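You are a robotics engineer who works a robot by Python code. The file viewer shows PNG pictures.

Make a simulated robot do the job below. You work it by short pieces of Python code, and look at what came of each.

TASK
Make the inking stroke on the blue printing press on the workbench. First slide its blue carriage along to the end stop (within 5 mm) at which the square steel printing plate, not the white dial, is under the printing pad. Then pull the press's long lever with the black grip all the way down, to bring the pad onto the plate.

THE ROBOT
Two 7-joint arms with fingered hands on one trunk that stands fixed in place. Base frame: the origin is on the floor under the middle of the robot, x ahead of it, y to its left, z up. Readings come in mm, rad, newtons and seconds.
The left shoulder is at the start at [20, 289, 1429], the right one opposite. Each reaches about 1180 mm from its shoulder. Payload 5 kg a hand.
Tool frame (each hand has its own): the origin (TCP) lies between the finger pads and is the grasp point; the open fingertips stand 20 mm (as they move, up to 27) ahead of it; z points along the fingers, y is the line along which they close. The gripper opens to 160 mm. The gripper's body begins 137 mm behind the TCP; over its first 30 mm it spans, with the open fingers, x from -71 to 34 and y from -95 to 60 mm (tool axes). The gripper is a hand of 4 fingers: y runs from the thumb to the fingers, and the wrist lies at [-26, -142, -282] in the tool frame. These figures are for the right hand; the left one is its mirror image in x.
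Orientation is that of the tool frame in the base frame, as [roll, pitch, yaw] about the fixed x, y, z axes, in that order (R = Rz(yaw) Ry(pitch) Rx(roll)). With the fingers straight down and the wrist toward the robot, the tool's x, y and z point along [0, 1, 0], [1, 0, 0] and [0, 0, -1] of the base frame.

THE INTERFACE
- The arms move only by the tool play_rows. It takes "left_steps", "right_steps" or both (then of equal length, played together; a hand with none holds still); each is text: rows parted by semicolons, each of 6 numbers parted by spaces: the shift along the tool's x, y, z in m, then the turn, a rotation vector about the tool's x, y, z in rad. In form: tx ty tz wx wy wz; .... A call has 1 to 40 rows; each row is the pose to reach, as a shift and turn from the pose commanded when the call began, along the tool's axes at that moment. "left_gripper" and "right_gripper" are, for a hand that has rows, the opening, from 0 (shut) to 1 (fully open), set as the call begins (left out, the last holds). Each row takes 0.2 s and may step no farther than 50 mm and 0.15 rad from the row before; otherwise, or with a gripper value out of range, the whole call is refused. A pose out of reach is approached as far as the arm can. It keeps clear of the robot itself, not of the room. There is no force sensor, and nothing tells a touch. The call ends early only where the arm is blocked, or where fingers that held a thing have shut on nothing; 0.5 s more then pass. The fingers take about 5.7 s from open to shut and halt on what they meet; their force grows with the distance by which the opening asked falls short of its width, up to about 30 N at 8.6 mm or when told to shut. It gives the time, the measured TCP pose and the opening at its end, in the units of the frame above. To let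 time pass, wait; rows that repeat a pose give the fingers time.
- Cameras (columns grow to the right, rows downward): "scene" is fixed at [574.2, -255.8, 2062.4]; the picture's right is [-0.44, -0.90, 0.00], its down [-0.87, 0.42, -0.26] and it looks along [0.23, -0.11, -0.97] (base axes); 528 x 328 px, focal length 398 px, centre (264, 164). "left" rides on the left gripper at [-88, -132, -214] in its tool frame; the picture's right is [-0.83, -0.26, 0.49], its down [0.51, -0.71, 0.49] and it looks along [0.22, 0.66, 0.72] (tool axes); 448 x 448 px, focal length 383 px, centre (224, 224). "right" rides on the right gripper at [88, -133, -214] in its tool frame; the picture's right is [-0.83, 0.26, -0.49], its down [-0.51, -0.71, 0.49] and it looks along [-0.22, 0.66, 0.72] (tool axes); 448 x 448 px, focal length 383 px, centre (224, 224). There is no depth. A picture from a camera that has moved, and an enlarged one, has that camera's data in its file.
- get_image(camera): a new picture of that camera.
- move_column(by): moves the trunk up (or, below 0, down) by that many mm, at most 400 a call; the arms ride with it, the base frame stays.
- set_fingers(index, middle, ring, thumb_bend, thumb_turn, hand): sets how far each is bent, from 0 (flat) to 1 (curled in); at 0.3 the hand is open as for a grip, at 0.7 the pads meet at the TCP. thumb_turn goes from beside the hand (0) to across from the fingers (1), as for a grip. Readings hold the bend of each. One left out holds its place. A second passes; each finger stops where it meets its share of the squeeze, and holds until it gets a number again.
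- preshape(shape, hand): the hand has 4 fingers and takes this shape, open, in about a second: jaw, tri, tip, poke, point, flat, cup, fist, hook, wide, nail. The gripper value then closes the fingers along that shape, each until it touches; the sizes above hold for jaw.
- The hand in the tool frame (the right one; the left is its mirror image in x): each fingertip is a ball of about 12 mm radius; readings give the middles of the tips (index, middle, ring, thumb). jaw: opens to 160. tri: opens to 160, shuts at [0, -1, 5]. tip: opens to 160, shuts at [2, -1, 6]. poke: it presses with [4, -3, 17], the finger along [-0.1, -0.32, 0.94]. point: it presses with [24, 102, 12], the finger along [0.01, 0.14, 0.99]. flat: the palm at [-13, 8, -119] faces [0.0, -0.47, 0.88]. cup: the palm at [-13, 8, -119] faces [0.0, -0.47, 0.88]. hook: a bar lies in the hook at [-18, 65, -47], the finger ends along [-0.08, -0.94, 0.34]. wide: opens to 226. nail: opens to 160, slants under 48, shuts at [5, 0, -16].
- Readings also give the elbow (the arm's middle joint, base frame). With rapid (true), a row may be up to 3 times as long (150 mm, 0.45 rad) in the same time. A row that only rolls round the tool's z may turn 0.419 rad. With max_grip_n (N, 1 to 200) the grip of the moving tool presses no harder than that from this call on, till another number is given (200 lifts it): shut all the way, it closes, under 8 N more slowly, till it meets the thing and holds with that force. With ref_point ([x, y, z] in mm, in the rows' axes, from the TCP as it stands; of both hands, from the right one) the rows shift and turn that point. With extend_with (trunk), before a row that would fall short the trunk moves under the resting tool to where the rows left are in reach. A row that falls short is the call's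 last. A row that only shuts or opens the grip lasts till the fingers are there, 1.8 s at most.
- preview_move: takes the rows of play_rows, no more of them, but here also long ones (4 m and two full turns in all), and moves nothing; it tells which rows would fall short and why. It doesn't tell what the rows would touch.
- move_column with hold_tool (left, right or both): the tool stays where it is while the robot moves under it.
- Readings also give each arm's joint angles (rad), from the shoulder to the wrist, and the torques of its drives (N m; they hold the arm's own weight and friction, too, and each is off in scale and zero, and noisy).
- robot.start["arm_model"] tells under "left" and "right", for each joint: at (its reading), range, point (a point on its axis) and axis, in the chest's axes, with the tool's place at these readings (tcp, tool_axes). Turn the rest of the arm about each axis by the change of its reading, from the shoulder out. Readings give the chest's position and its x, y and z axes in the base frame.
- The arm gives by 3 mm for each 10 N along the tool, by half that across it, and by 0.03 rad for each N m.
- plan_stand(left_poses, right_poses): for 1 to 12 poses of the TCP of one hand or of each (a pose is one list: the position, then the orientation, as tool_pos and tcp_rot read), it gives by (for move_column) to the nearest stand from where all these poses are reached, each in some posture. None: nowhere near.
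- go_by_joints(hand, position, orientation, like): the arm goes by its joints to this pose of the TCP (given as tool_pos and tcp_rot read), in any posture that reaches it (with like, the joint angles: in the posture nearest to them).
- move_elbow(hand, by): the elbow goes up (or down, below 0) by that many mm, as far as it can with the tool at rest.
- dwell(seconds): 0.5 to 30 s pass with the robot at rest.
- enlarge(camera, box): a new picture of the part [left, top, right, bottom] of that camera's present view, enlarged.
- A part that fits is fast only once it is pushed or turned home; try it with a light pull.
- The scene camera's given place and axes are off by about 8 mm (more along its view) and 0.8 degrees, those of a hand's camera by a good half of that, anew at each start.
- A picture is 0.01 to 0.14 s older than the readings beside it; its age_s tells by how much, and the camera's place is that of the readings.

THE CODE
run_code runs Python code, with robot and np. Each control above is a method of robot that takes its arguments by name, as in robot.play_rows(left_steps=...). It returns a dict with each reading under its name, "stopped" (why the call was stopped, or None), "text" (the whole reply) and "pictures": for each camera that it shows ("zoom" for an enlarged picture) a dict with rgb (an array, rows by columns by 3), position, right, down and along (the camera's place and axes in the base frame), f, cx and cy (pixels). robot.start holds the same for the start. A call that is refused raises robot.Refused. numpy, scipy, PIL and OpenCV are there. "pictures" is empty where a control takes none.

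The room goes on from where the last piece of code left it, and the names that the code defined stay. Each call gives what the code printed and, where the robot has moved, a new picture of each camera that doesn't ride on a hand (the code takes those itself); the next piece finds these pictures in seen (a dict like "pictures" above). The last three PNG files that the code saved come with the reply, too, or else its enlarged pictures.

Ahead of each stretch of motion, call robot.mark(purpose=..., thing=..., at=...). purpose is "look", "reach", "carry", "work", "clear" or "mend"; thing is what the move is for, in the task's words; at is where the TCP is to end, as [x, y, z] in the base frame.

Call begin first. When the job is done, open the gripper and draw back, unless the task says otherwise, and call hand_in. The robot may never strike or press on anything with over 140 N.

Request:
begin()

```text
The code runs in /workdir/runs/start0.
time: 0.0
left_tool_pos: [768.5, 16.5, 1410.4]
left_tcp_rot: [-3.141, -0.002, 1.572]
left_grip_width: 159.6
left_shape: jaw
left_bend: [0.3, 0.3, 0.3, 0.3, 0.97]
left_fingertips: [[-11.6, 90.8, 5.3], [19.4, 92.0, 6.2], [48.0, 92.8, 0.0], [-0.3, -93.1, 2.7]]
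left_joint angles: [2.653, -0.117, 0.428, 1.433, -0.56, -0.672, 0.745]
left_joint torques: [49.79, 9.72, 5.46, -23.79, -1.18, 3.28, 0.43]
left_elbow: [254.8, 225.0, 1805.4]
right_tool_pos: [460.0, -580.5, 1386.8]
right_tcp_rot: [-3.139, -0.003, 1.571]
right_grip_width: 159.8
right_shape: jaw
right_bend: [0.3, 0.3, 0.3, 0.3, 0.97]
right_fingertips: [[10.7, 91.7, 4.6], [-18.8, 92.2, 6.0], [-48.2, 92.4, -0.1], [-0.1, -93.5, 2.7]]
right_joint angles: [2.637, -0.232, -1.237, 2.096, -1.826, 1.18, 1.396]
right_joint torques: [28.89, -10.07, -12.56, -17.35, 3.64, 1.15, 0.19]
right_elbow: [244.3, -215.7, 1811.0]
trunk travel left (down, up): [-431.0, 259.0]
chest position: [9.9, -3.0, 1428.7]
chest axes: [[1.0, -0.0002, -0.0066], [0.0002, 1.0, 0.0023], [0.0066, -0.0023, 1.0]]
at 0 s; pictures: scene
```

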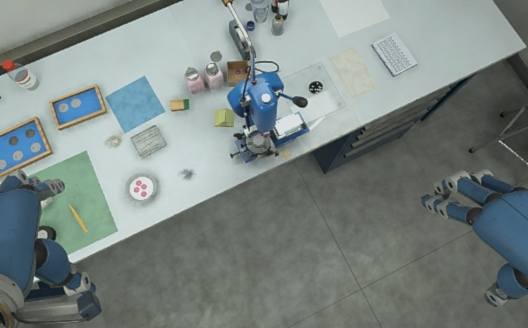

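```python
from PIL import Image
import json
def save(p,name,scale=1):
    im=Image.fromarray(p['rgb'].astype(np.uint8))
    if scale!=1: im=im.resize((int(im.width*scale),int(im.height*scale)),Image.LANCZOS)
    im.save(name)
print(robot.start.keys())
print(robot.start['arm_model'])
z=robot.enlarge(camera='scene',box=[210,50,330,170])
print(z['text']); Z0=z['pictures']['zoom']
print({k:v for k,v in Z0.items() if k!='rgb'},Z0['rgb'].shape)
save(Z0,'z.png')
L0=robot.get_image(camera='left')['pictures']['left'];save(L0,'l.png',2)
R0=robot.get_image(camera='right')['pictures']['right'];save(R0,'r.png',2)
for p in (L0,R0,robot.start['pictures']['scene']): print({k:v for k,v in p.items() if k!='rgb'})
```

```text
dict_keys(['stopped', 'text', 'time', 'left_tool_pos', 'left_tcp_rot', 'left_grip_width', 'left_shape', 'left_bend', 'left_fingertips', 'left_joint angles', 'left_joint torques', 'left_elbow', 'right_tool_pos', 'right_tcp_rot', 'right_grip_width', 'right_shape', 'right_bend', 'right_fingertips', 'right_joint angles', 'right_joint torques', 'right_elbow', 'trunk travel left (down, up)', 'chest position', 'chest axes', 'pictures', 'arm_model'])
{'left': {'at': [2.65325, -0.11624, 0.42691, 1.43239, -0.56025, -0.67248, 0.74595], 'range': [[-1.15192, 2.96706], [-0.40143, 2.56563], [-2.56563, 2.56563], [0.03491, 2.51327], [-2.86234, 2.86234], [-2.00713, 2.00713], [-3.00197, 3.00197]], 'point': [[10.6, 211.6, 0.5], [10.6, 292.4, 0.3], [72.3, 277.1, 118.5], [243.5, 227.1, 378.0], [366.6, 169.2, 365.9], [602.5, 50.1, 271.1], [636.1, 50.0, 227.6]], 'axis': [[0.0, -1.0, 0.0023], [-0.8862, 0.0011, 0.4633], [-0.4602, 0.114, -0.8805], [0.4158, 0.9039, -0.1003], [-0.8404, 0.4241, 0.3375], [-0.537, -0.7359, -0.4123], [-0.6117, 0.0031, 0.7911]], 'slides': [False, False, False, False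, False, False, False], 'tcp': [748.4, 22.7, -8.9], 'tool_axes': [[0.0001, 1.0, -0.0038], [0.9999, -0.0001, 0.0124], [0.0124, -0.0038, -0.9999]]}, 'right': {'at': [2.63719, -0.23143, -1.23814, 2.09562, -1.82596, 1.18037, 1.39574], 'range': [[-1.15192, 2.96706], [-0.40143, 2.56563], [-2.56563, 2.56563], [0.03491, 2.51327], [-2.86234, 2.86234], [-2.00713, 2.00713], [-3.00197, 3.00197]], 'point': [[10.5, -204.9, 1.5], [10.5, -285.8, 1.7], [72.9, -254.7, 116.3], [231.9, -214.1, 385.2], [266.5, -343.7, 359.0], [295.9, -599.7, 247.7], [329.6, -599.8, 204.2]], 'axis': [[0.0, -1.0, 0.0023], [0.8787, -0.0011, -0.4774], [0.4647, 0.2314, 0.8547], [0.7947, 0.3167, -0.5178], [0.105, -0.912, -0.3965], [0.779, -0.1724, 0.6028], [0.6116, -0.0029, -0.7912]], 'slides': [False, False, False, False, False, False, False], 'tcp': [441.8, -574.2, -32.5], 'tool_axes': [[0.0003, 1.0, -0.0034], [0.9999, -0.0002, 0.0123], [0.0123, -0.0034, -0.9999]]}}
2.73 times; it has an f, cx and cy of its own
{'position': array([ 574.2, -255.8, 2062.4]), 'right': array([-0.4361, -0.8999,  0.    ]), 'down': array([-0.8691,  0.4212, -0.2592]), 'along': array([ 0.2332, -0.113 , -0.9658]), 'f': 1087.2, 'cx': 247.6, 'cy': 311.6, 'age_s': 0.084} (328, 528, 3)
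{'position': array([ 635.5,  -74.1, 1622.1]), 'right': array([-0.2596, -0.8346, -0.4859]), 'down': array([-0.7085,  0.5065, -0.4914]), 'along': array([ 0.6561,  0.2167, -0.7228]), 'f': 382.6, 'cx': 224.0, 'cy': 224.0, 'age_s': 0.019}
{'position': array([ 327.6, -492.4, 1600.2]), 'right': array([ 0.2604, -0.8349,  0.485 ]), 'down': array([-0.71  , -0.506 , -0.4899]), 'along': array([ 0.6543, -0.2168, -0.7245]), 'f': 382.6, 'cx': 224.0, 'cy': 224.0, 'age_s': 0.045}
{'position': array([ 574.2, -255.8, 2062.4]), 'right': array([-0.4361, -0.8999,  0.    ]), 'down': array([-0.8691,  0.4212, -0.2592]), 'along': array([ 0.2332, -0.113 , -0.9658]), 'f': 397.8, 'cx': 264.0, 'cy': 164.0, 'age_s': 0.084}
at 0 s; pictures: z.png, l.png, r.png
```

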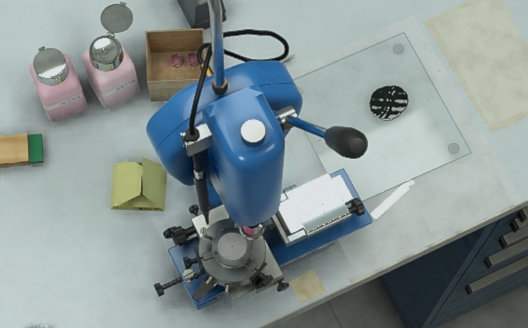

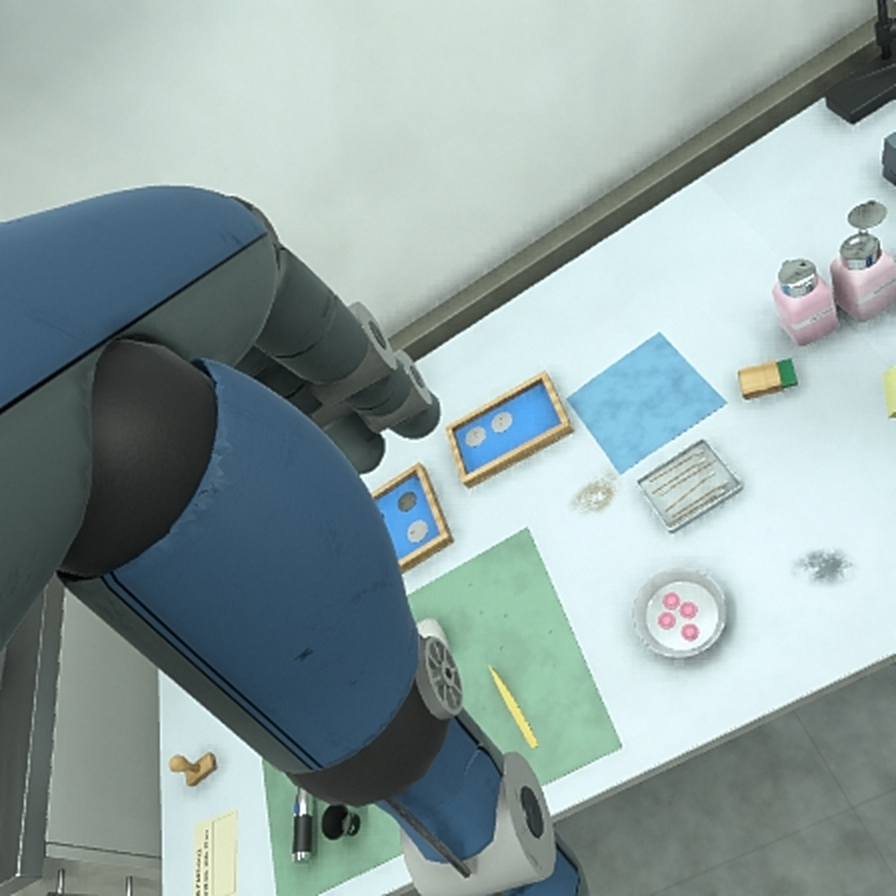

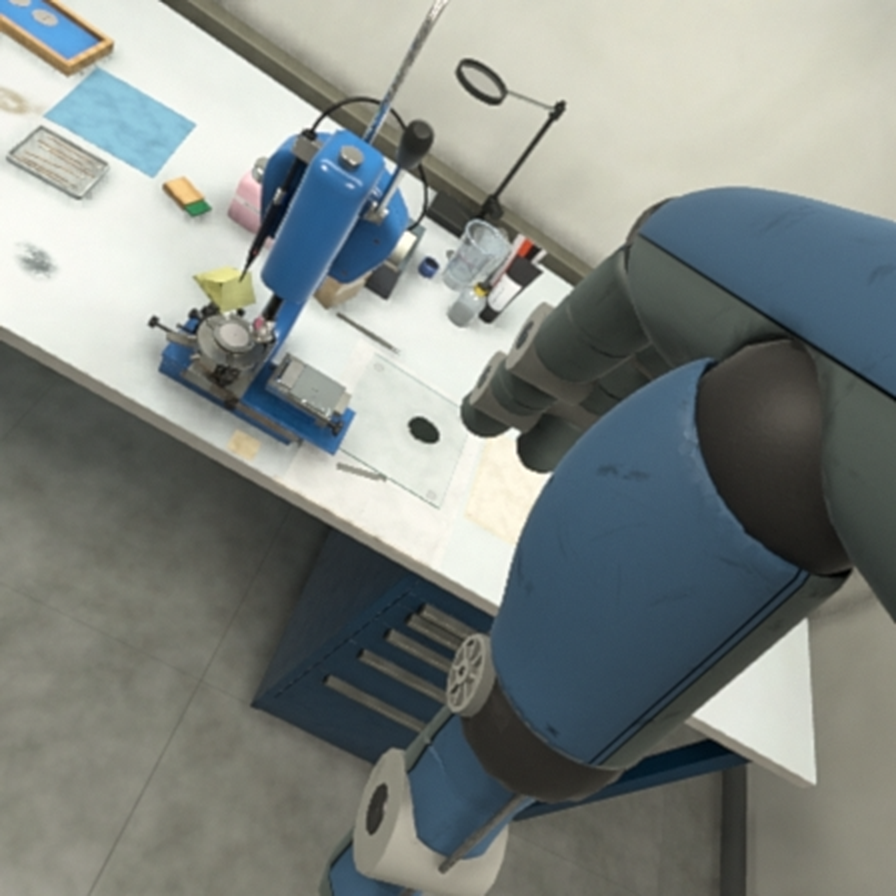

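```python
def zoom(cam,box,name,scale=2):
    p=robot.enlarge(camera=cam,box=box)['pictures']['zoom']; save(p,name,scale); return p
Z1=zoom('scene',[228,108,316,168],'z1.png')
Z2=zoom('right',[65,135,185,235],'z2.png')
Z3=zoom('right',[110,50,230,170],'z3.png')
for p in (Z1,Z2,Z3): print({k:v for k,v in p.items() if k!='rgb'},p['rgb'].shape)
```

```text
{'position': array([ 574.2, -255.8, 2062.4]), 'right': array([-0.4361, -0.8999,  0.    ]), 'down': array([-0.8691,  0.4212, -0.2592]), 'along': array([ 0.2332, -0.113 , -0.9658]), 'f': 2174.5, 'cx': 220.3, 'cy': 306.1, 'age_s': 0.084} (328, 528, 3)
{'position': array([ 327.6, -492.4, 1600.2]), 'right': array([ 0.2604, -0.8349,  0.485 ]), 'down': array([-0.71  , -0.506 , -0.4899]), 'along': array([ 0.6543, -0.2168, -0.7245]), 'f': 1428.5, 'cx': 593.6, 'cy': 369.6, 'age_s': 0.045} (448, 448, 3)
{'position': array([ 327.6, -492.4, 1600.2]), 'right': array([ 0.2604, -0.8349,  0.485 ]), 'down': array([-0.71  , -0.506 , -0.4899]), 'along': array([ 0.6543, -0.2168, -0.7245]), 'f': 1428.5, 'cx': 425.6, 'cy': 649.6, 'age_s': 0.045} (448, 448, 3)
at 0 s; pictures: z1.png, z2.png, z3.png
```

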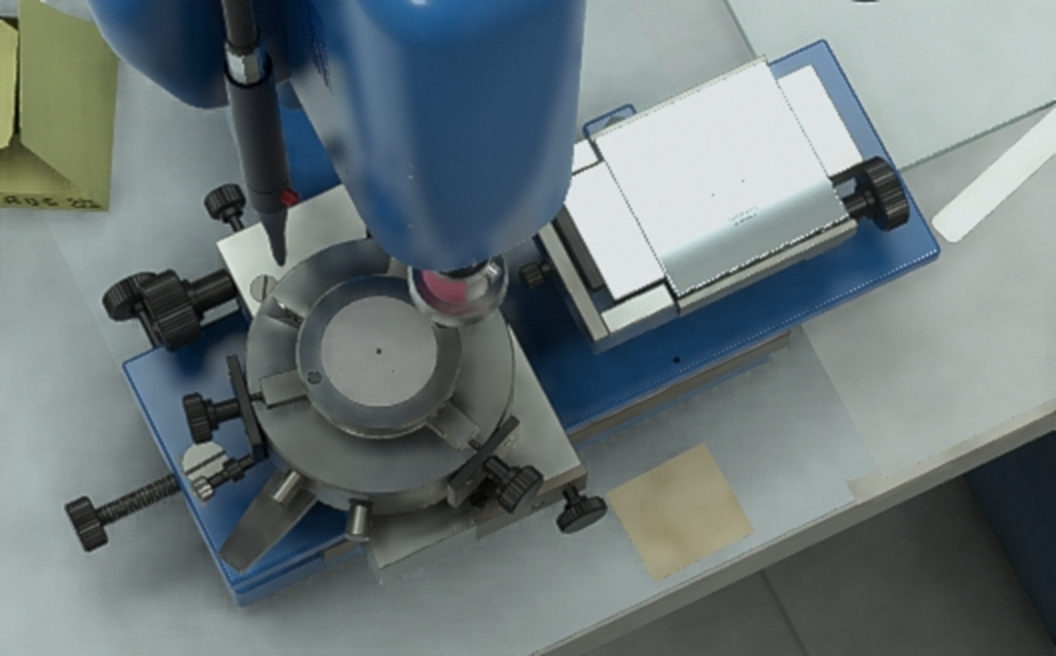

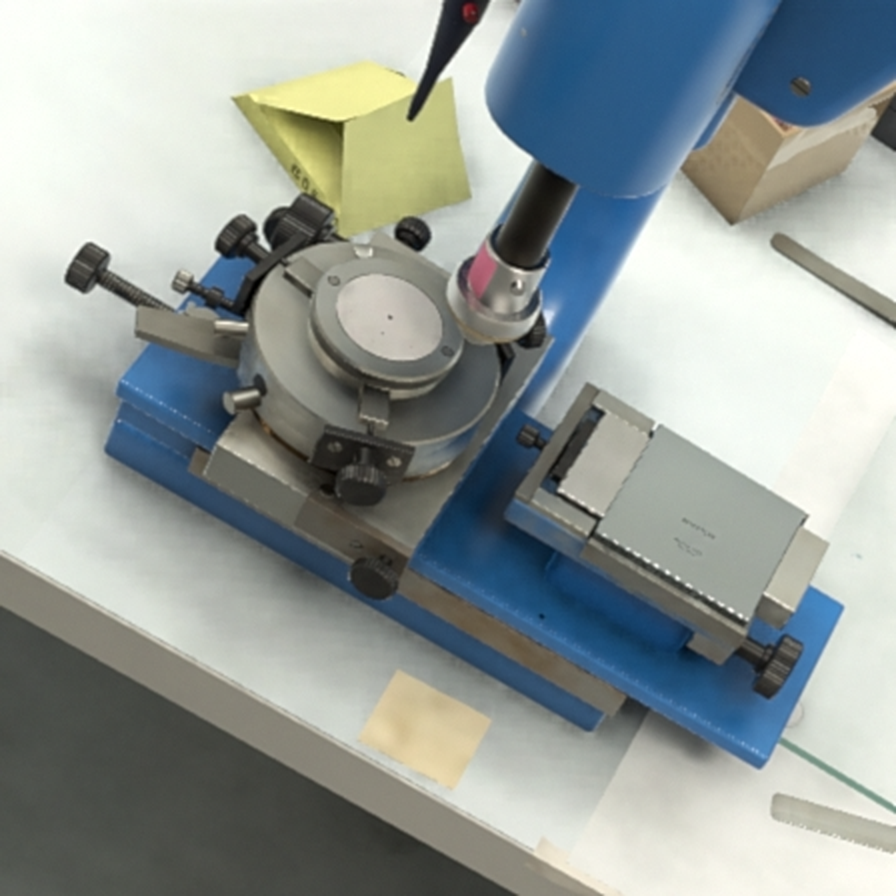

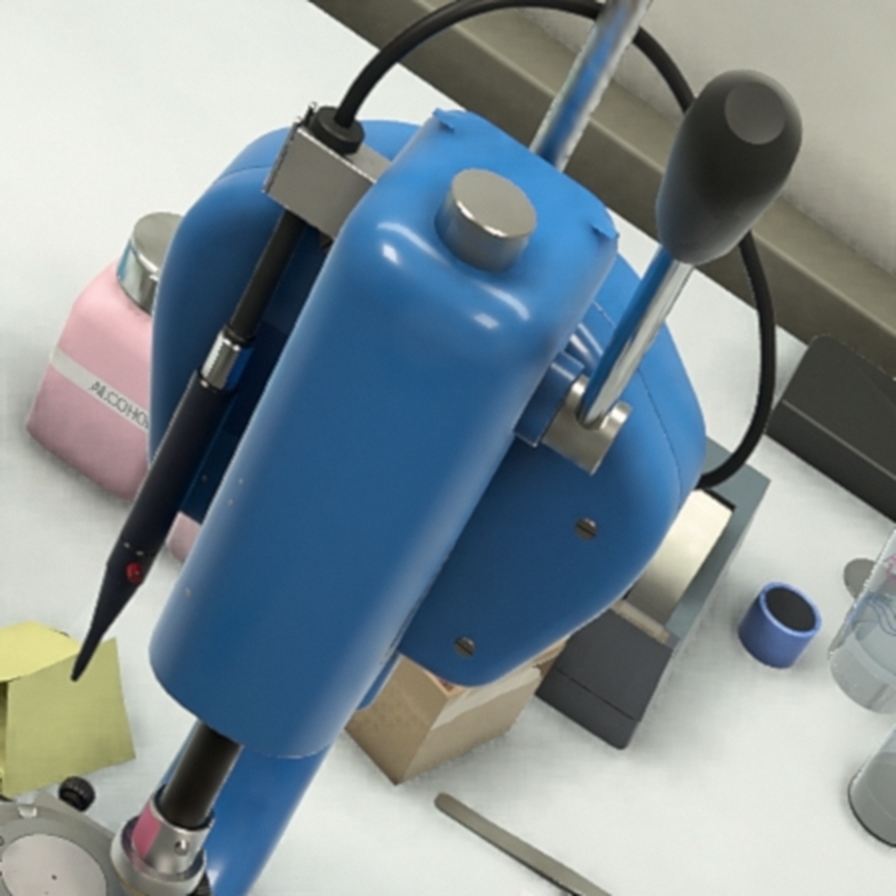

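```python
np.set_printoptions(precision=3,suppress=True,linewidth=150)
def ray(p,uv,s=1):
    u,v=uv[0]/s,uv[1]/s
    d=p['along']+p['right']*(u-p['cx'])/p['f']+p['down']*(v-p['cy'])/p['f']
    return np.array(p['position'],float),d/np.linalg.norm(d)
def tri(*rs):
    A=np.zeros((3,3));b=np.zeros(3)
    for o,d in rs:
        M=np.eye(3)-np.outer(d,d);A+=M;b+=M@o
    x=np.linalg.solve(A,b)
    return x,[float(np.round(np.linalg.norm(np.cross(x-o,d)),1)) for o,d in rs]
def proj(p,x,s=1):
    d=np.array(x)-p['position'];z=d@p['along']
    return np.array([p['cx']+p['f']*(d@p['right'])/z,p['cy']+p['f']*(d@p['down'])/z])*s
def onz(r,z):
    o,d=r;return o+d*(z-o[2])/d[2]
pts={'dial':((379,351),(390,317)),'cRF':((940,255),(762,762)),'cRB':((825,40),(843,606)),'hole':((677,359),(542,616)),'cLF':((232,585),(119,385)),
't1':((705,444),(491,716)),'t2':((752,532),(453,788)),'t3':((657,580),(360,738)),'t4':((609,493),(399,670)),
'p1':((766,60),(806,517)),'p2':((848,218),(747,620)),'p3':((678,297),(598,535)),'p4':((594,140),(660,427)),'pen':((281,263),(411,119)),'knobR':((885,192),(778,665)),'knobL':((87,523),(88,267)),'knobF':((582,514),(374,577)),'pad':((458,283),(495,300))}
for k,(a,b) in pts.items(): print(k,*tri(ray(Z1,a,2),ray(Z2,b,2)))
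Z4=zoom('scene',[240,70,328,125],'z4.png')
Z5=zoom('right',[165,50,240,125],'z5.png')
Z6=zoom('right',[110,160,185,235],'z6.png')
```

```text
dial [ 929.41  -410.459  908.35 ] [2.4, 2.4]
cRF [ 903.55  -581.841  842.791] [2.0, 2.0]
cRB [ 979.132 -582.375  843.916] [2.3, 2.3]
hole [ 908.107 -496.507  845.029] [2.1, 2.1]
cLF [ 903.191 -349.229  844.313] [2.1, 2.1]
t1 [ 890.622 -499.339  807.193] [2.0, 2.0]
t2 [ 860.655 -500.483  803.802] [2.3, 2.3]
t3 [ 859.46  -467.559  804.57 ] [1.9, 1.9]
t4 [ 889.974 -466.557  804.959] [1.8, 1.8]
p1 [ 966.784 -552.782  887.209] [2.5, 2.5]
p2 [ 912.034 -550.966  891.551] [2.6, 2.6]
p3 [ 912.96  -497.367  888.716] [2.9, 2.9]
p4 [ 966.182 -496.906  888.351] [2.7, 2.7]
pen [ 943.466 -389.646  972.347] [2.8, 2.8]
knobR [ 920.412 -569.104  870.096] [2.0, 2.0]
knobL [ 939.066 -319.129  842.693] [2.0, 2.0]
knobF [ 872.728 -446.966  865.283] [2.0, 2.0]
pad [ 928.079 -435.007  940.655] [3.4, 3.4]
at 0 s; pictures: z4.png, z5.png, z6.png
```

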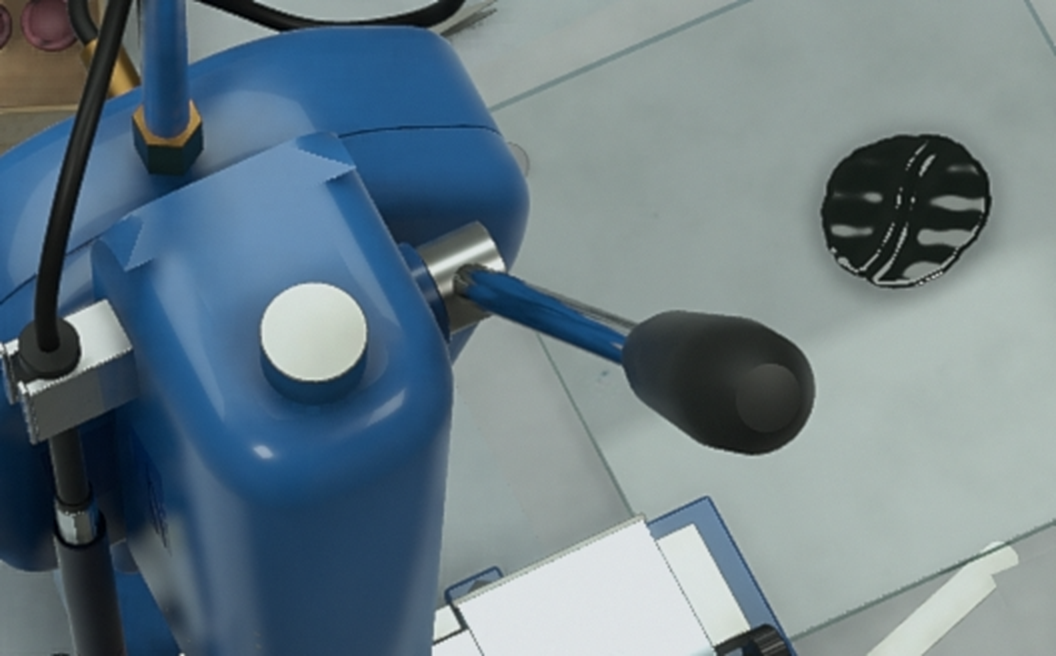

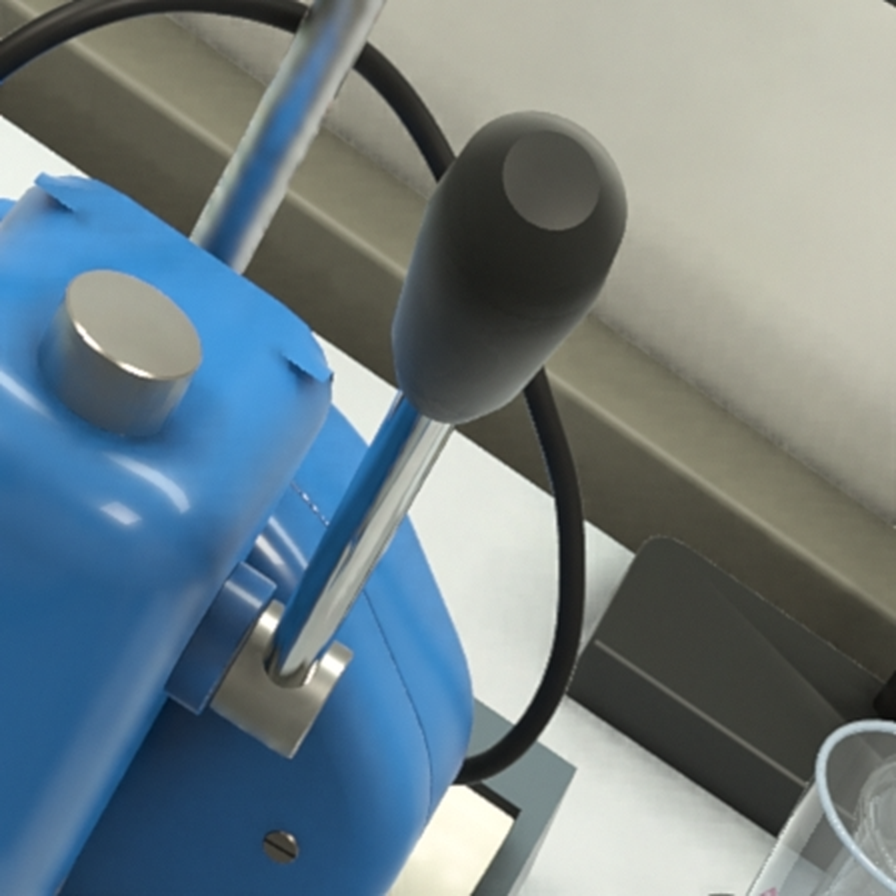

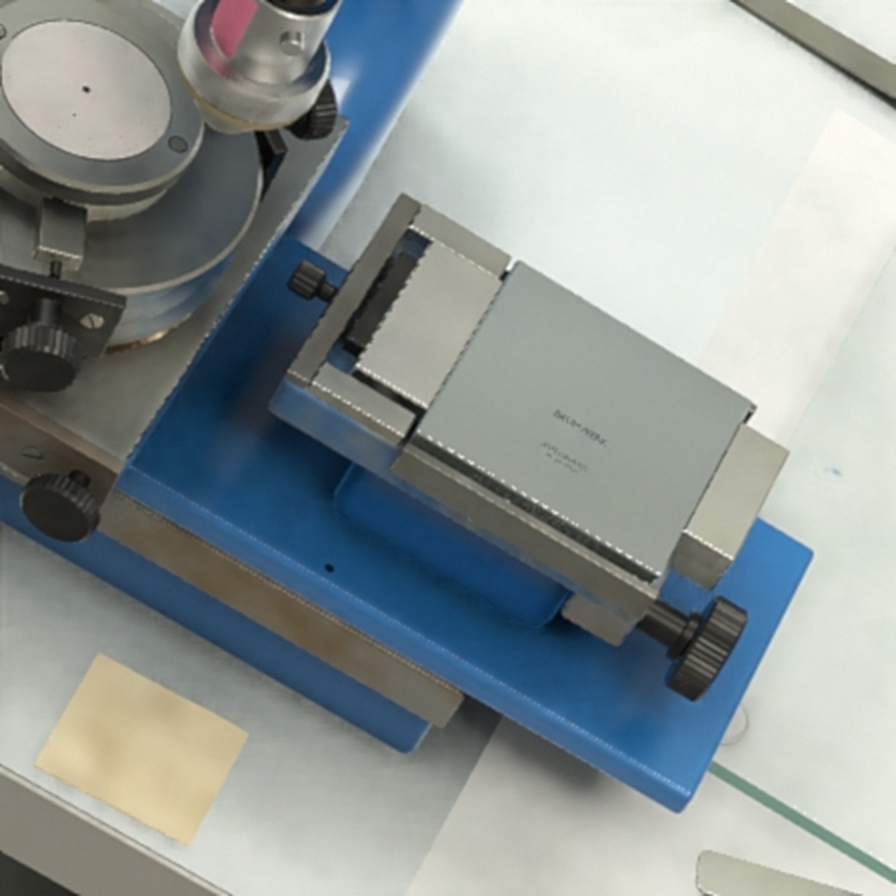

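```python
pts2={'cap':((767,397),(551,180)),'rodbase':((467,281),(294,664)),'topknob':((314,331),(133,324)),'gripbase':((645,352),(443,380)),'corner1':((355,170),(332,378)),'corner2':((127,272),(75,211)),'corner3':((322,180),(281,351))}
for k,(a,b) in pts2.items(): print(k,*tri(ray(Z4,a,2),ray(Z5,b,2)))
# rod line by two planes
def plane(p,a,b,s=2):
    o,d1=ray(p,a,s);_,d2=ray(p,b,s);n=np.cross(d1,d2);return o,n/np.linalg.norm(n)
o1,n1=plane(Z4,(480,287),(630,344));o2,n2=plane(Z5,(302,650),(428,408))
d=np.cross(n1,n2);print(d/np.linalg.norm(d))
Z7=zoom('right',[160,80,210,130],'z7.png')
Z8=zoom('scene',[255,80,303,110],'z8.png')
Z9=zoom('scene',[200,0,400,125],'z9.png')
```

```text
cap [ 837.859 -477.652 1307.114] [3.4, 3.4]
rodbase [ 942.175 -478.256 1152.959] [3.7, 3.7]
topknob [ 927.293 -434.652 1198.302] [3.0, 3.0]
gripbase [ 874.606 -477.439 1253.114] [3.7, 3.7]
corner1 [ 959.773 -460.676 1188.298] [4.2, 4.2]
corner2 [ 962.701 -412.75  1183.835] [6.6, 6.6]
corner3 [ 960.952 -452.975 1186.843] [3.1, 3.1]
[-0.552  0.009  0.834]
at 0 s; pictures: z7.png, z8.png, z9.png
```

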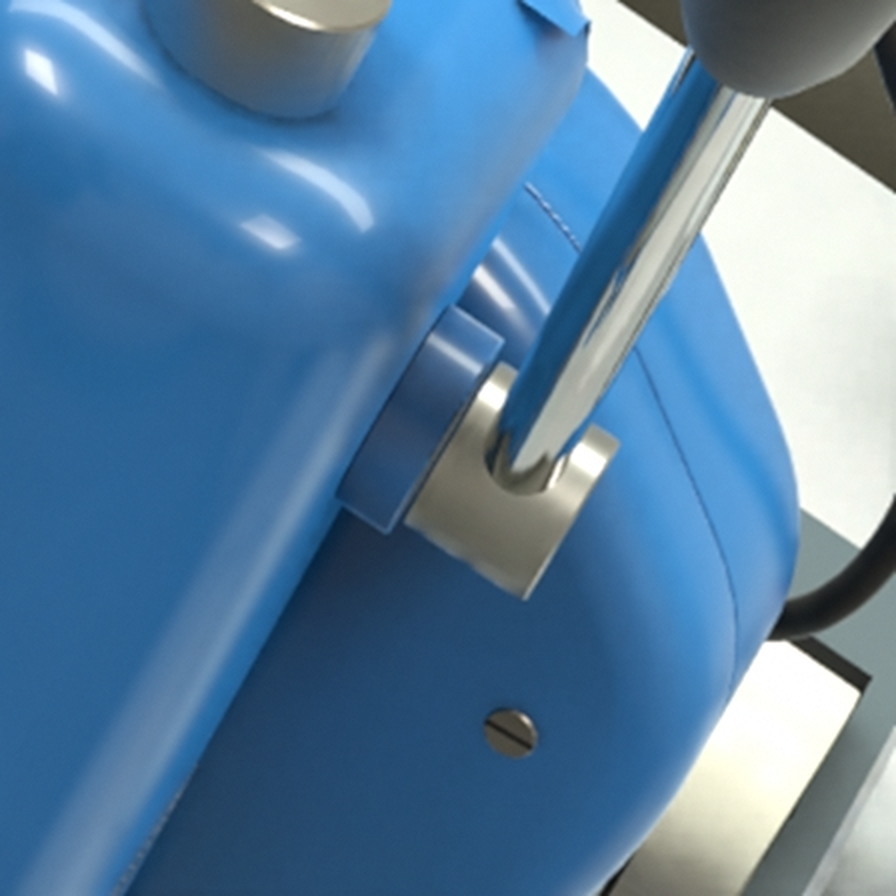

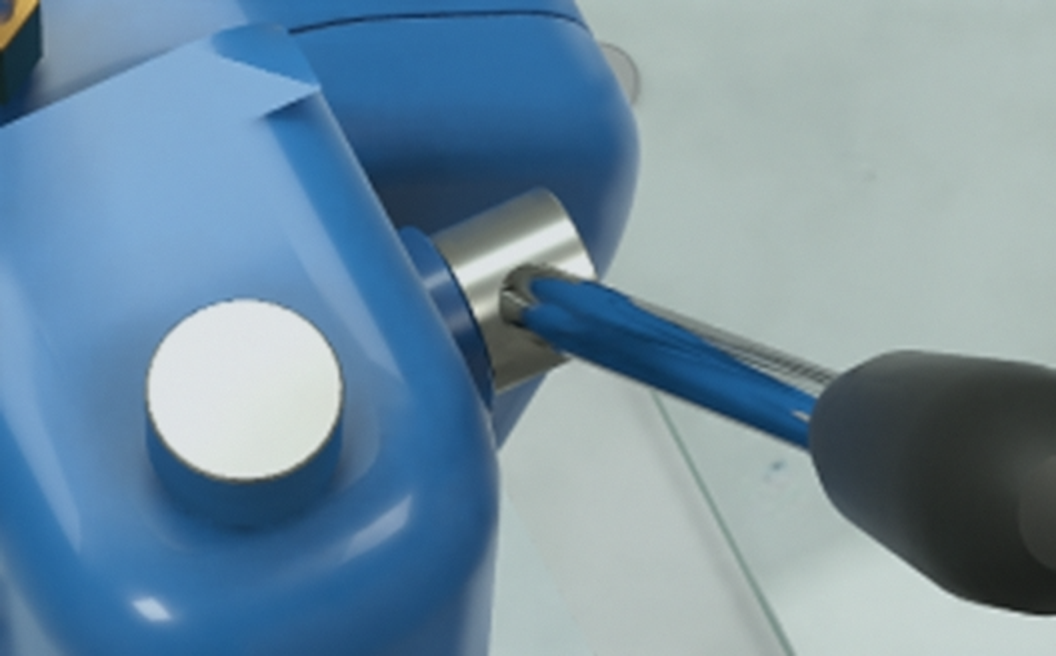

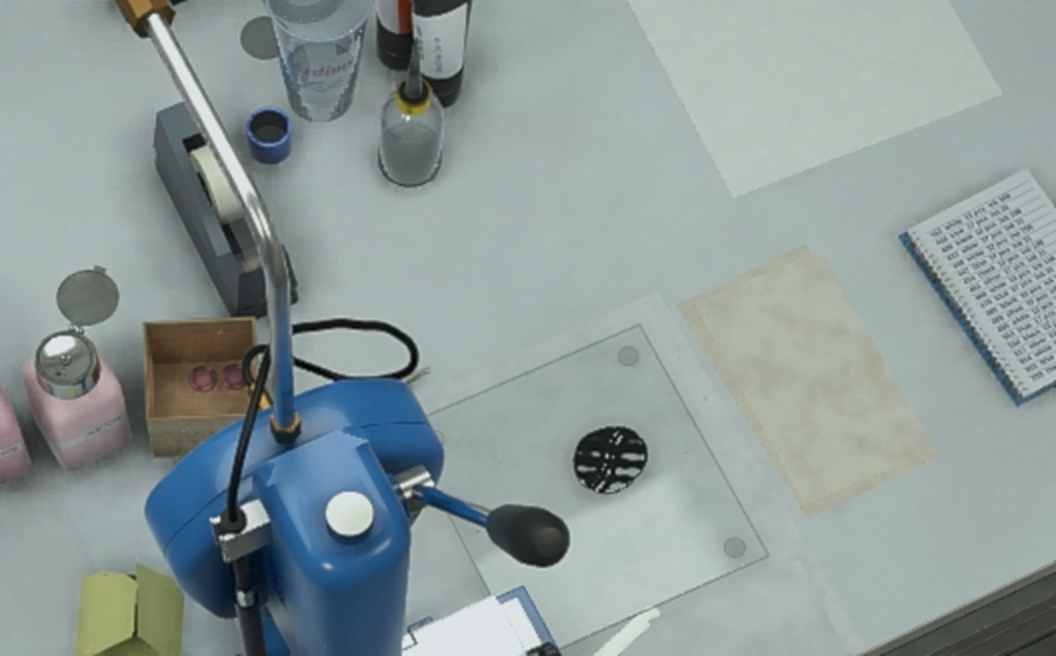

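```python
from scipy.spatial.transform import Rotation as Rot, Slerp
from scipy.optimize import least_squares
for k,(a,b) in {'blockBack':((811,65),(788,452)),'blockFront':((862,160),(727,562)),'rail':((790,335),(463,694)),'p1':((766,60),(752,407))}.items(): print(k,*tri(ray(Z1,a,2),ray(Z6,b,2)))
def onx(r,x):
    o,d=r;return o+d*(x-o[0])/d[0]
def ony(r,y):
    o,d=r;return o+d*(y-o[1])/d[1]
print('block front top/bottom',onx(ray(Z6,(727,562),2),929),onx(ray(Z6,(712,590),2),929))
print('slab',onx(ray(Z6,(686,803),2),903),onx(ray(Z6,(680,813),2),903))
print('padtip',onx(ray(Z6,(232,133),2),928), 'head bottom',onx(ray(Z2,(530,160),2),902))
print('table edge',onz(ray(Z1,(800,530),2),804),onz(ray(Z2,(300,715),2),804))
AM=robot.start['arm_model']['right']
def fk(q,chest=np.array([9.9,-3,1428.7])):
    R=np.eye(3);t=np.zeros(3);P=[]
    for i in range(7):
        p=np.array(AM['point'][i]);a=np.array(AM['axis'][i]);a=a/np.linalg.norm(a)
        P.append(R@p+t)
        Ri=Rot.from_rotvec(a*(q[i]-AM['at'][i])).as_matrix()
        t=R@(p-Ri@p)+t;R=R@Ri
    C=np.array(robot.start['chest axes']).T
    return C@(R@np.array(AM['tcp'])+t)+chest, C@R@np.array(AM['tool_axes']).T, [C@p+chest for p in P]
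q0=np.array(robot.start['right_joint angles'])
print(fk(q0))
print(robot.preview_move(right_steps='0 0.2 0.2 0 0 0')['text'])
```

```text
blockBack [ 958.58  -562.989  890.712] [2.5, 2.5]
blockFront [ 926.624 -562.877  888.697] [2.1, 2.1]
rail [ 902.23  -531.966  838.18 ] [2.7, 2.7]
p1 [ 966.468 -552.52   888.119] [2.4, 2.4]
block front top/bottom [ 929.    -564.979  887.18 ] [ 929.    -565.9    877.136]
slab [ 903.    -584.475  845.044] [ 903.    -584.772  841.073]
padtip [ 928.    -440.477  922.42 ] head bottom [ 902.    -431.847 1027.037]
table edge [ 853.915 -511.603  804.   ] [ 857.313 -449.661  804.   ]
(array([ 451.573, -576.687, 1391.607]), array([[-0.   ,  1.   ,  0.005],
       [ 1.   ,  0.   , -0.001],
       [-0.001,  0.005, -1.   ]]), [array([  20.369, -207.906, 1429.659]), array([  20.354, -288.806, 1429.673]), array([  83.53 , -257.908, 1543.906]), array([ 244.384, -217.767, 1811.778]), array([ 278.905, -347.269, 1784.989]), array([ 307.723, -602.951, 1672.803]), array([ 341.107, -602.927, 1629.058])])
every row is in reach
right fingertips at the last pose, as now bent (base frame): [[750.0, -568.0, 1183.0], [751.0, -598.0, 1182.0], [752.0, -627.0, 1188.0], [566.0, -579.0, 1185.0]]
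at 0 s; pictures: scene
```

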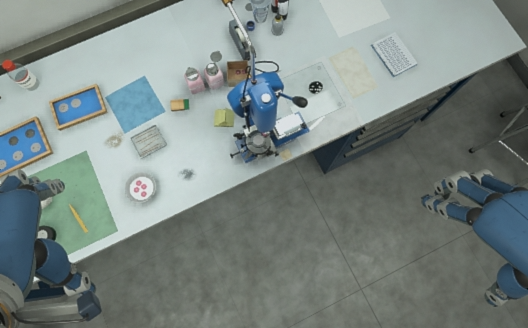

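```python
def hs(heading,pitch,roll=0):
    h,p=np.radians([heading,pitch])
    z=np.array([np.cos(h)*np.cos(p),np.sin(h)*np.cos(p),np.sin(p)]);y=np.array([np.sin(h),-np.cos(h),0]);x=np.cross(y,z)
    return np.column_stack([x,y,z])@Rot.from_rotvec([0,0,-np.radians(roll)]).as_matrix()
def eul(R): return Rot.from_matrix(R).as_euler('xyz')
def mat(e): return Rot.from_euler('xyz',e).as_matrix()
HUB=np.array([949,-478,1143.])
def er(th): t=np.radians(th);return np.array([-np.sin(t),0,np.cos(t)])
def lever(th,r=168,off=0,roll=0):
    return HUB+r*er(th),hs(0,th-90-off,roll)
rng=np.array(AM['range'])
def ik(p,R,q,dz):
    ch=np.array([9.9,-3,1428.7+dz])
    def f(x):
        pp,RR,_=fk(x,ch)
        return np.r_[(pp-p)/10,Rot.from_matrix(RR@R.T).as_rotvec()*30,0.3*(x-q),0.1*((x-rng.mean(1))/(rng[:,1]-rng[:,0])*2)**3]
    s=least_squares(f,np.clip(q,rng[:,0]+1e-3,rng[:,1]-1e-3),bounds=(rng[:,0],rng[:,1]))
    return s.x,np.linalg.norm(s.fun[:6])*10,fk(s.x,ch)[2]
print(hs(0,-90,90))
for dz in (-150,-280):
  for roll in (0,45,90):
    print('dz',dz,'roll',roll)
    keys=[(np.array([460,-580,1387.+dz]),hs(0,-90,90)),(np.array([938,-600,892.]),hs(42,-42,10)),(np.array([938,-485,892.]),hs(42,-42,10)),(np.array([800,-600,1100.]),hs(30,-50,10)),lever(34,240,roll=roll),lever(34,roll=roll),lever(70,roll=roll),lever(100,roll=roll),lever(135,roll=roll)]
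    q=q0.copy()
    for (a,Ra),(b,Rb) in zip(keys[:-1],keys[1:]):
        S=Slerp([0,1],Rot.from_matrix([Ra,Rb]))
        for t in np.linspace(0,1,6)[1:]:
            q,e,P=ik(a+(b-a)*t,S(t).as_matrix(),q,dz)
        print(b.round(),q.round(2),round(e,1),P[3].round(),P[5].round())
poses=[list(map(float,np.r_[p,eul(R)])) for p,R in [(np.array([938,-600,892.]),hs(42,-42,10)),(np.array([938,-485,892.]),hs(42,-42,10)),lever(34,240,roll=30),lever(34,roll=30),lever(90,roll=30),lever(135,roll=30)]]
print(robot.plan_stand(right_poses=poses)['text'])
```

```text
[[ 0.  1.  0.]
 [ 1. -0.  0.]
 [ 0.  0. -1.]]
dz -150 roll 0
[ 938. -600.  892.] [ 1.72  0.32 -0.46  1.03 -0.83  0.73  1.88] 0.0 [ 440. -444. 1313.] [ 666. -662. 1043.]
[ 938. -485.  892.] [ 1.81  0.16 -0.41  1.27 -0.6   0.72  1.66] 0.0 [ 455. -372. 1353.] [ 666. -547. 1043.]
[ 800. -600. 1100.] [ 2.37  0.14 -0.59  1.76 -0.8   0.55  1.7 ] 0.0 [ 348. -371. 1575.] [ 542. -593. 1283.]
[ 815. -478. 1342.] [ 2.67 -0.17 -0.32  1.5  -0.48 -0.66  1.95] 0.0 [ 249. -222. 1660.] [ 635. -336. 1561.]
[ 855. -478. 1282.] [ 2.55 -0.16 -0.31  1.44 -0.53 -0.62  2.04] 0.0 [ 296. -228. 1628.] [ 675. -336. 1501.]
[ 791. -478. 1200.] [ 2.49 -0.21 -0.26  2.07  0.67  0.74  1.34] 0.0 [ 314. -205. 1609.] [ 517. -336. 1272.]
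[ 784. -478. 1114.] [ 2.02 -0.04 -0.14  1.93  0.64  1.55  1.74] 0.0 [ 438. -275. 1442.] [ 511. -336. 1039.]
[ 830. -478. 1024.] [ 1.4   0.02 -0.1   1.    0.74  1.81  1.88] 0.0 [ 455. -300. 1170.] [ 650. -336.  806.]
dz -150 roll 45
[ 938. -600.  892.] [ 1.72  0.32 -0.46  1.03 -0.83  0.73  1.88] 0.0 [ 440. -444. 1313.] [ 666. -662. 1043.]
[ 938. -485.  892.] [ 1.81  0.16 -0.41  1.27 -0.6   0.72  1.66] 0.0 [ 455. -372. 1353.] [ 666. -547. 1043.]
[ 800. -600. 1100.] [ 2.37  0.14 -0.59  1.76 -0.8   0.55  1.7 ] 0.0 [ 348. -371. 1575.] [ 542. -593. 1283.]
[ 815. -478. 1342.] [ 2.72 -0.24 -0.48  1.78 -0.81  0.08  1.66] 0.0 [ 229. -199. 1667.] [ 558. -396. 1509.]
[ 855. -478. 1282.] [ 2.54 -0.29 -0.56  1.73 -0.66  0.17  1.63] 0.0 [ 290. -178. 1621.] [ 598. -396. 1449.]
[ 791. -478. 1200.] [ 2.22 -0.3  -0.5   2.11  0.37  1.29  1.19] 0.0 [ 382. -172. 1517.] [ 485. -396. 1185.]
[ 784. -478. 1114.] [ 1.76 -0.09 -0.33  1.72  0.7   1.91  1.27] 0.0 [ 465. -258. 1333.] [ 527. -396.  947.]
[ 830. -478. 1024.] [ 0.98  0.09 -0.35  0.16  0.86  1.86  1.01] 16.1 [ 372. -342. 1006.] [ 696. -392.  753.]
dz -150 roll 90
[ 938. -600.  892.] [ 1.72  0.32 -0.46  1.03 -0.83  0.73  1.88] 0.0 [ 440. -444. 1313.] [ 666. -662. 1043.]
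[ 938. -485.  892.] [ 1.81  0.16 -0.41  1.27 -0.6   0.72  1.66] 0.0 [ 455. -372. 1353.] [ 666. -547. 1043.]
[ 800. -600. 1100.] [ 2.37  0.14 -0.59  1.76 -0.8   0.55  1.7 ] 0.0 [ 348. -371. 1575.] [ 542. -593. 1283.]
[ 815. -478. 1342.] [ 2.62 -0.17 -0.7   1.76 -1.07  0.77  1.25] 0.0 [ 266. -234. 1651.] [ 539. -504. 1496.]
[ 855. -478. 1282.] [ 2.52 -0.11 -0.63  1.7  -0.95  0.73  1.12] 0.0 [ 305. -258. 1625.] [ 579. -504. 1436.]
[ 791. -478. 1200.] [ 2.23  0.05 -0.49  2.01 -0.21  1.71  0.42] 0.0 [ 392. -328. 1528.] [ 478. -504. 1163.]
[ 784. -478. 1114.] [ 1.71  0.74  0.33  1.57 -0.88  2.01 -0.27] 0.0 [ 361. -581. 1295.] [ 531. -504.  925.]
[ 830. -478. 1024.] [ 0.91  0.31  1.37  0.16 -1.28  2.01  0.17] 45.7 [ 361. -393. 1007.] [ 676. -489.  755.]
dz -280 roll 0
[ 938. -600.  892.] [ 1.95  0.25 -0.58  1.18 -0.96  0.74  2.03] 0.0 [ 429. -419. 1280.] [ 666. -662. 1043.]
[ 938. -485.  892.] [ 2.03  0.09 -0.5   1.4  -0.75  0.69  1.84] 0.0 [ 432. -345. 1319.] [ 666. -547. 1043.]
[ 800. -600. 1100.] [ 2.55  0.09 -0.64  1.71 -1.24  0.45  2.13] 0.0 [ 290. -348. 1503.] [ 541. -593. 1283.]
[ 815. -478. 1342.] [ 2.75  0.1   0.03  1.24 -0.86 -1.07  2.  ] 0.1 [ 221. -331. 1549.] [ 635. -336. 1561.]
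[ 855. -478. 1282.] [ 2.65  0.09  0.03  1.22 -0.89 -1.    2.06] 0.0 [ 262. -330. 1525.] [ 675. -336. 1501.]
[ 791. -478. 1200.] [ 2.68 -0.4  -0.51  1.87 -1.03 -0.03  3.  ] 62.1 [ 234. -130. 1511.] [ 547. -348. 1349.]
[ 784. -478. 1114.] [ 2.28 -0.2  -0.26  2.06  0.67  1.32  1.78] 0.0 [ 377. -208. 1410.] [ 511. -336. 1039.]
[ 830. -478. 1024.] [ 1.7  -0.06 -0.18  1.34  0.82  1.79  1.96] 0.0 [ 468. -271. 1173.] [ 650. -336.  806.]
dz -280 roll 45
[ 938. -600.  892.] [ 1.95  0.25 -0.58  1.18 -0.96  0.74  2.03] 0.0 [ 429. -419. 1280.] [ 666. -662. 1043.]
[ 938. -485.  892.] [ 2.03  0.09 -0.5   1.4  -0.75  0.69  1.84] 0.0 [ 432. -345. 1319.] [ 666. -547. 1043.]
[ 800. -600. 1100.] [ 2.55  0.09 -0.64  1.71 -1.24  0.45  2.13] 0.0 [ 290. -348. 1503.] [ 541. -593. 1283.]
[ 815. -478. 1342.] [ 2.67 -0.4  -0.8   1.58 -1.99  0.42  2.99] 0.1 [ 235. -137. 1513.] [ 558. -396. 1509.]
[ 855. -478. 1282.] [ 2.58 -0.37 -0.74  1.56 -1.89  0.32  2.91] 0.0 [ 269. -149. 1496.] [ 598. -396. 1449.]
[ 791. -478. 1200.] [ 2.47 -0.36 -0.56  2.13  0.24  1.06  1.21] 0.0 [ 307. -147. 1464.] [ 485. -396. 1185.]
[ 784. -478. 1114.] [ 2.04 -0.13 -0.35  1.91  0.62  1.83  1.25] 0.0 [ 432. -245. 1321.] [ 527. -396.  947.]
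[ 830. -478. 1024.] [ 1.42 -0.02 -0.38  0.84  0.94  2.01  1.25] 0.0 [ 457. -295. 1049.] [ 715. -396.  740.]
dz -280 roll 90
[ 938. -600.  892.] [ 1.95  0.25 -0.58  1.18 -0.96  0.74  2.03] 0.0 [ 429. -419. 1280.] [ 666. -662. 1043.]
[ 938. -485.  892.] [ 2.03  0.09 -0.5   1.4  -0.75  0.69  1.84] 0.0 [ 432. -345. 1319.] [ 666. -547. 1043.]
[ 800. -600. 1100.] [ 2.55  0.09 -0.64  1.71 -1.24  0.45  2.13] 0.0 [ 290. -348. 1503.] [ 541. -593. 1283.]
[ 815. -478. 1342.] [ 2.74 -0.14 -0.7   1.56 -1.48  0.69  1.64] 0.0 [ 218. -248. 1550.] [ 539. -505. 1496.]
[ 855. -478. 1282.] [ 2.65 -0.1  -0.63  1.55 -1.34  0.63  1.5 ] 0.0 [ 254. -266. 1532.] [ 579. -504. 1436.]
[ 791. -478. 1200.] [ 2.46 -0.05 -0.59  2.05 -0.28  1.52  0.54] 0.0 [ 325. -285. 1479.] [ 478. -504. 1163.]
[ 784. -478. 1114.] [ 2.08  0.63  0.06  1.77 -0.69  2.01 -0.18] 0.1 [ 353. -552. 1296.] [ 531. -504.  925.]
[ 830. -478. 1024.] [ 1.07  0.45  1.38  0.41 -1.38  2.01  0.05] 0.2 [ 384. -453.  944.] [ 731. -504.  724.]
by: -300.0
at 0 s; pictures: scene
```

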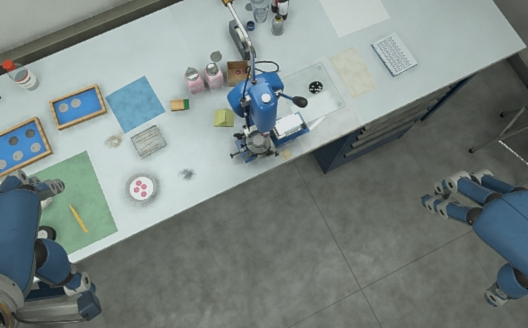

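```python
def lever(th,r=168,off=0,roll=0,dp=0):
    return HUB+r*er(th),hs(0,th-90-dp,roll)@Rot.from_rotvec([0,np.radians(off),0]).as_matrix()
import time
qs=np.array([2.55,0.09,-0.64,1.71,-1.24,0.45,2.13])
for roll,off,dp in [(0,-25,0),(-20,-25,0),(55,0,0),(70,0,20),(90,0,30),(90,30,15),(90,45,20),(120,60,0)]:
    print(roll,off,dp)
    q=qs.copy()
    for i in range(3): q,e,P=ik(*lever(34,roll=roll,off=off,dp=dp),q,-260)
    for th in range(34,135,10):
        q,e,P=ik(*lever(th,roll=roll,off=off,dp=dp),q,-260)
        if th in (34,64,94,114,134): print('   ',th,q.round(2),round(e,1),P[3].round(),P[5].round())
```

```text
0 -25 0
    34 [ 2.22  0.04 -0.09  0.38 -0.58 -1.62  1.45] 0.0 [ 397. -309. 1412.] [ 785. -336. 1557.]
    64 [ 2.73 -0.17 -0.28  1.66 -0.68 -0.53  2.2 ] 0.0 [ 228. -223. 1562.] [ 600. -336. 1419.]
    94 [ 2.56 -0.3  -0.33  2.09  0.64  0.6   1.38] 0.0 [ 283. -169. 1513.] [ 509. -336. 1208.]
    114 [ 2.27 -0.17 -0.24  2.04  0.64  1.18  1.65] 0.0 [ 380. -219. 1428.] [ 513. -336. 1053.]
    134 [ 1.94 -0.09 -0.19  1.73  0.72  1.54  1.8 ] 0.0 [ 449. -253. 1297.] [ 570. -336.  909.]
-20 -25 0
    34 [ 2.13  0.1   0.    0.16 -0.55 -1.84  1.65] 28.6 [ 416. -331. 1376.] [ 782. -371. 1567.]
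    64 [ 2.04  0.13  0.03  0.03 -0.49 -1.78  1.78] 131.9 [ 431. -346. 1341.] [ 787. -400. 1546.]
    94 [ 1.93  0.11 -0.01  0.03 -0.47 -1.56  2.07] 273.0 [ 448. -340. 1295.] [ 825. -386. 1460.]
    114 [ 1.58 -0.12 -2.4   0.03  1.26 -1.37  3.  ] 325.3 [ 467. -259. 1199.] [ 876. -196. 1188.]
    134 [ 0.49 -0.4  -2.57  1.78  2.86 -0.28  1.68] 34.1 [ 243. -131.  814.] [ 566. -358.  941.]
55 0 0
    34 [ 2.68 -0.21 -0.54  1.62 -1.48  0.19  2.2 ] 0.0 [ 245. -212. 1550.] [ 588. -418. 1442.]
    64 [ 2.44 -0.38 -0.65  2.11  0.06  1.05  1.18] 0.0 [ 313. -140. 1475.] [ 487. -418. 1222.]
    94 [ 2.03 -0.17 -0.45  1.95  0.56  1.82  1.15] 0.0 [ 431. -228. 1340.] [ 509. -418.  980.]
    114 [ 1.7  -0.12 -0.44  1.52  0.84  2.01  1.23] 0.0 [ 467. -251. 1198.] [ 592. -418.  840.]
    134 [ 1.31 -0.02 -0.54  0.71  1.03  2.01  1.09] 0.1 [ 445. -299. 1025.] [ 717. -418.  736.]
70 0 20
    34 [ 2.4  -0.28 -1.    1.25 -1.91  0.85  2.6 ] 0.0 [ 330. -192. 1480.] [ 648. -454. 1521.]
    64 [ 2.49 -0.4  -0.82  1.99 -0.55  0.85  1.33] 0.1 [ 294. -137. 1491.] [ 499. -454. 1320.]
    94 [ 2.17 -0.23 -0.61  2.1   0.2   1.62  0.96] 0.0 [ 399. -204. 1394.] [ 471. -454. 1072.]
    114 [ 1.88 -0.09 -0.47  1.8   0.47  1.97  0.92] 0.0 [ 456. -265. 1275.] [ 524. -454.  912.]
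    134 [ 1.5  -0.1  -0.59  1.24  0.87  2.01  0.99] 0.0 [ 464. -262. 1109.] [ 629. -454.  781.]
90 0 30
    34 [ 2.32 -0.1  -1.02  0.9  -1.95  1.17  2.42] 0.0 [ 361. -275. 1461.] [ 693. -505. 1554.]
    64 [ 2.52 -0.29 -0.86  1.82 -0.99  0.93  1.3 ] 0.1 [ 294. -188. 1510.] [ 522. -505. 1371.]
    94 [ 2.28 -0.14 -0.67  2.08 -0.21  1.58  0.65] 0.0 [ 376. -248. 1439.] [ 466. -504. 1127.]
    114 [ 2.    0.03 -0.48  1.88  0.03  1.99  0.5 ] 0.0 [ 439. -319. 1328.] [ 500. -504.  962.]
    134 [ 1.51 -0.15 -0.77  1.4   0.77  2.01  0.8 ] 0.0 [ 464. -244. 1117.] [ 589. -504.  820.]
90 30 15
    34 [ 2.44  0.16 -0.7   1.09 -1.69  1.14  2.17] 0.0 [ 323. -383. 1487.] [ 645. -642. 1454.]
    64 [ 2.56  0.27 -0.57  1.68 -1.12  1.25  1.13] 0.0 [ 278. -428. 1510.] [ 530. -642. 1261.]
    94 [ 2.26  0.54 -0.33  1.66 -0.97  1.74  0.51] 0.0 [ 333. -529. 1384.] [ 528. -642. 1036.]
    114 [ 1.87  0.62 -0.04  1.32 -0.97  2.    0.35] 0.0 [ 378. -550. 1242.] [ 590. -642.  898.]
    134 [ 1.28  0.57  0.57  0.5  -1.09  2.01  0.44] 0.1 [ 383. -513. 1030.] [ 695. -642.  790.]
90 45 20
    34 [ 2.32  0.29 -0.67  0.86 -1.66  1.34  2.4 ] 0.0 [ 349. -438. 1436.] [ 673. -696. 1423.]
    64 [ 2.46  0.39 -0.53  1.46 -1.31  1.36  1.44] 0.0 [ 299. -474. 1469.] [ 570. -696. 1248.]
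    94 [ 2.2   0.62 -0.27  1.43 -1.19  1.7   0.81] 0.0 [ 331. -555. 1353.] [ 569. -696. 1044.]
    114 [ 1.81  0.66  0.01  1.09 -1.16  1.93  0.64] 0.0 [ 371. -564. 1219.] [ 625. -696.  920.]
    134 [ 1.19  0.51  0.36  0.17 -0.93  1.96  0.81] 13.1 [ 376. -497.  993.] [ 705. -689.  829.]
120 60 0
    34 [ 1.92  0.52 -0.56  0.16 -1.4   1.69  2.31] 52.2 [ 387. -525. 1274.] [ 726. -744. 1369.]
    64 [ 2.06  0.48 -0.51  0.66 -1.39  1.82  1.5 ] 0.1 [ 376. -512. 1327.] [ 694. -772. 1273.]
    94 [ 2.01  0.55 -0.37  0.9  -1.4   1.93  0.77] 0.0 [ 374. -531. 1302.] [ 663. -772. 1128.]
    114 [ 1.77  0.61 -0.14  0.68 -1.39  2.01  0.47] 0.0 [ 384. -549. 1207.] [ 685. -772. 1032.]
    134 [ 1.36  0.6   0.29  0.16 -1.45  2.01  0.37] 22.2 [ 380. -533. 1058.] [ 711. -759.  955.]
at 0 s; pictures: none, as the robot has not moved
```

```python
def pose(r): return np.array(r['right_tool_pos'],float),mat(r['right_tcp_rot'])
def show(r):
    print('stopped:',r['stopped'],'t',r['time'])
    for k in ('right_tool_pos','right_tcp_rot','right_grip_width','right_bend','right_fingertips','right_joint angles','right_joint torques','right_elbow','chest position'): print(' ',k,np.array(r[k]).tolist())
def rows(base,poses):
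    p0,R0=base
    return '; '.join(' '.join('%.5f'%v for v in np.r_[R0.T@(p-p0)/1000,Rot.from_matrix(R0.T@R).as_rotvec()]) for p,R in poses)
def sm(n):
    t=np.linspace(0,1,n+1)[1:];return 3*t**2-2*t**3
def bez(ctrl,t):
    c=[np.array(x,float) for x in ctrl]
    while len(c)>1: c=[a+(b-a)*t for a,b in zip(c[:-1],c[1:])]
    return c[0]
def path(a,b,n,via=()):
    S=Slerp([0,1],Rot.from_matrix([a[1],b[1]]))
    return [(bez([a[0],*via,b[0]],t),S(min(t,1)).as_matrix()) for t in sm(n)]
def steps(a,ps):
    al=[a]+ps
    return max(np.linalg.norm(x[0]-y[0]) for x,y in zip(al[:-1],al[1:])),max(Rot.from_matrix(x[1].T@y[1]).magnitude() for x,y in zip(al[:-1],al[1:]))
RP=hs(48,-33,0)
PRE=np.array([936,-622,893.])
robot.mark(purpose='reach',thing='blue carriage of the printing press',at=PRE.tolist())
r=robot.move_column(by=-280);show(r)
r=robot.preshape(shape='poke',hand='right');show(r)
cmd=pose(r)
ps=path(cmd,(PRE,RP),19,via=[(720,-660,1010)])
print(steps(cmd,ps))
print(robot.preview_move(right_steps=rows(cmd,ps))['text'])
A0=robot.get_image(camera='right')['pictures']['right'];save(A0,'r.png',2);A0pose=pose(r)
```

```text
stopped: None t 3.9
  right_tool_pos [459.5, -580.1, 1108.2]
  right_tcp_rot [-3.141, -0.003, 1.571]
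  right_grip_width 159.8
  right_bend [0.3, 0.3, 0.3, 0.3, 0.97]
  right_fingertips [[10.7, 91.7, 4.6], [-18.8, 92.2, 6.0], [-48.2, 92.4, -0.1], [-0.1, -93.5, 2.7]]
  right_joint angles [2.637, -0.232, -1.237, 2.091, -1.827, 1.182, 1.401]
  right_joint torques [28.15, -9.84, -12.43, -18.02, 3.66, 1.17, 0.1]
  right_elbow [243.4, -218.7, 1529.2]
  chest position [7.6, -3.2, 1147.4]
stopped: None t 5.5
  right_tool_pos [460.1, -579.9, 1106.1]
  right_tcp_rot [-3.137, -0.001, 1.571]
  right_grip_width 0.0
  right_bend [0.66, 0.92, 0.92, 1.0, 0.95]
  right_fingertips [[4.9, 10.7, 7.6], [-16.2, -4.9, -72.0], [-44.3, -12.2, -79.7], [16.5, -2.9, -58.2]]
  right_joint angles [2.635, -0.232, -1.237, 2.091, -1.827, 1.18, 1.4]
  right_joint torques [28.19, -10.76, -11.6, -17.63, 3.35, 0.93, 0.15]
  right_elbow [244.0, -218.4, 1533.3]
  chest position [7.4, -3.2, 1147.4]
(np.float64(41.331284894477484), 0.09606325246816017)
every row is in reach
right fingertips at the last pose, as now bent (base frame): [[950.0, -622.0, 897.0], [885.0, -670.0, 923.0], [865.0, -682.0, 903.0], [906.0, -649.0, 942.0]]
at 5 s; pictures: scene, r.png
```

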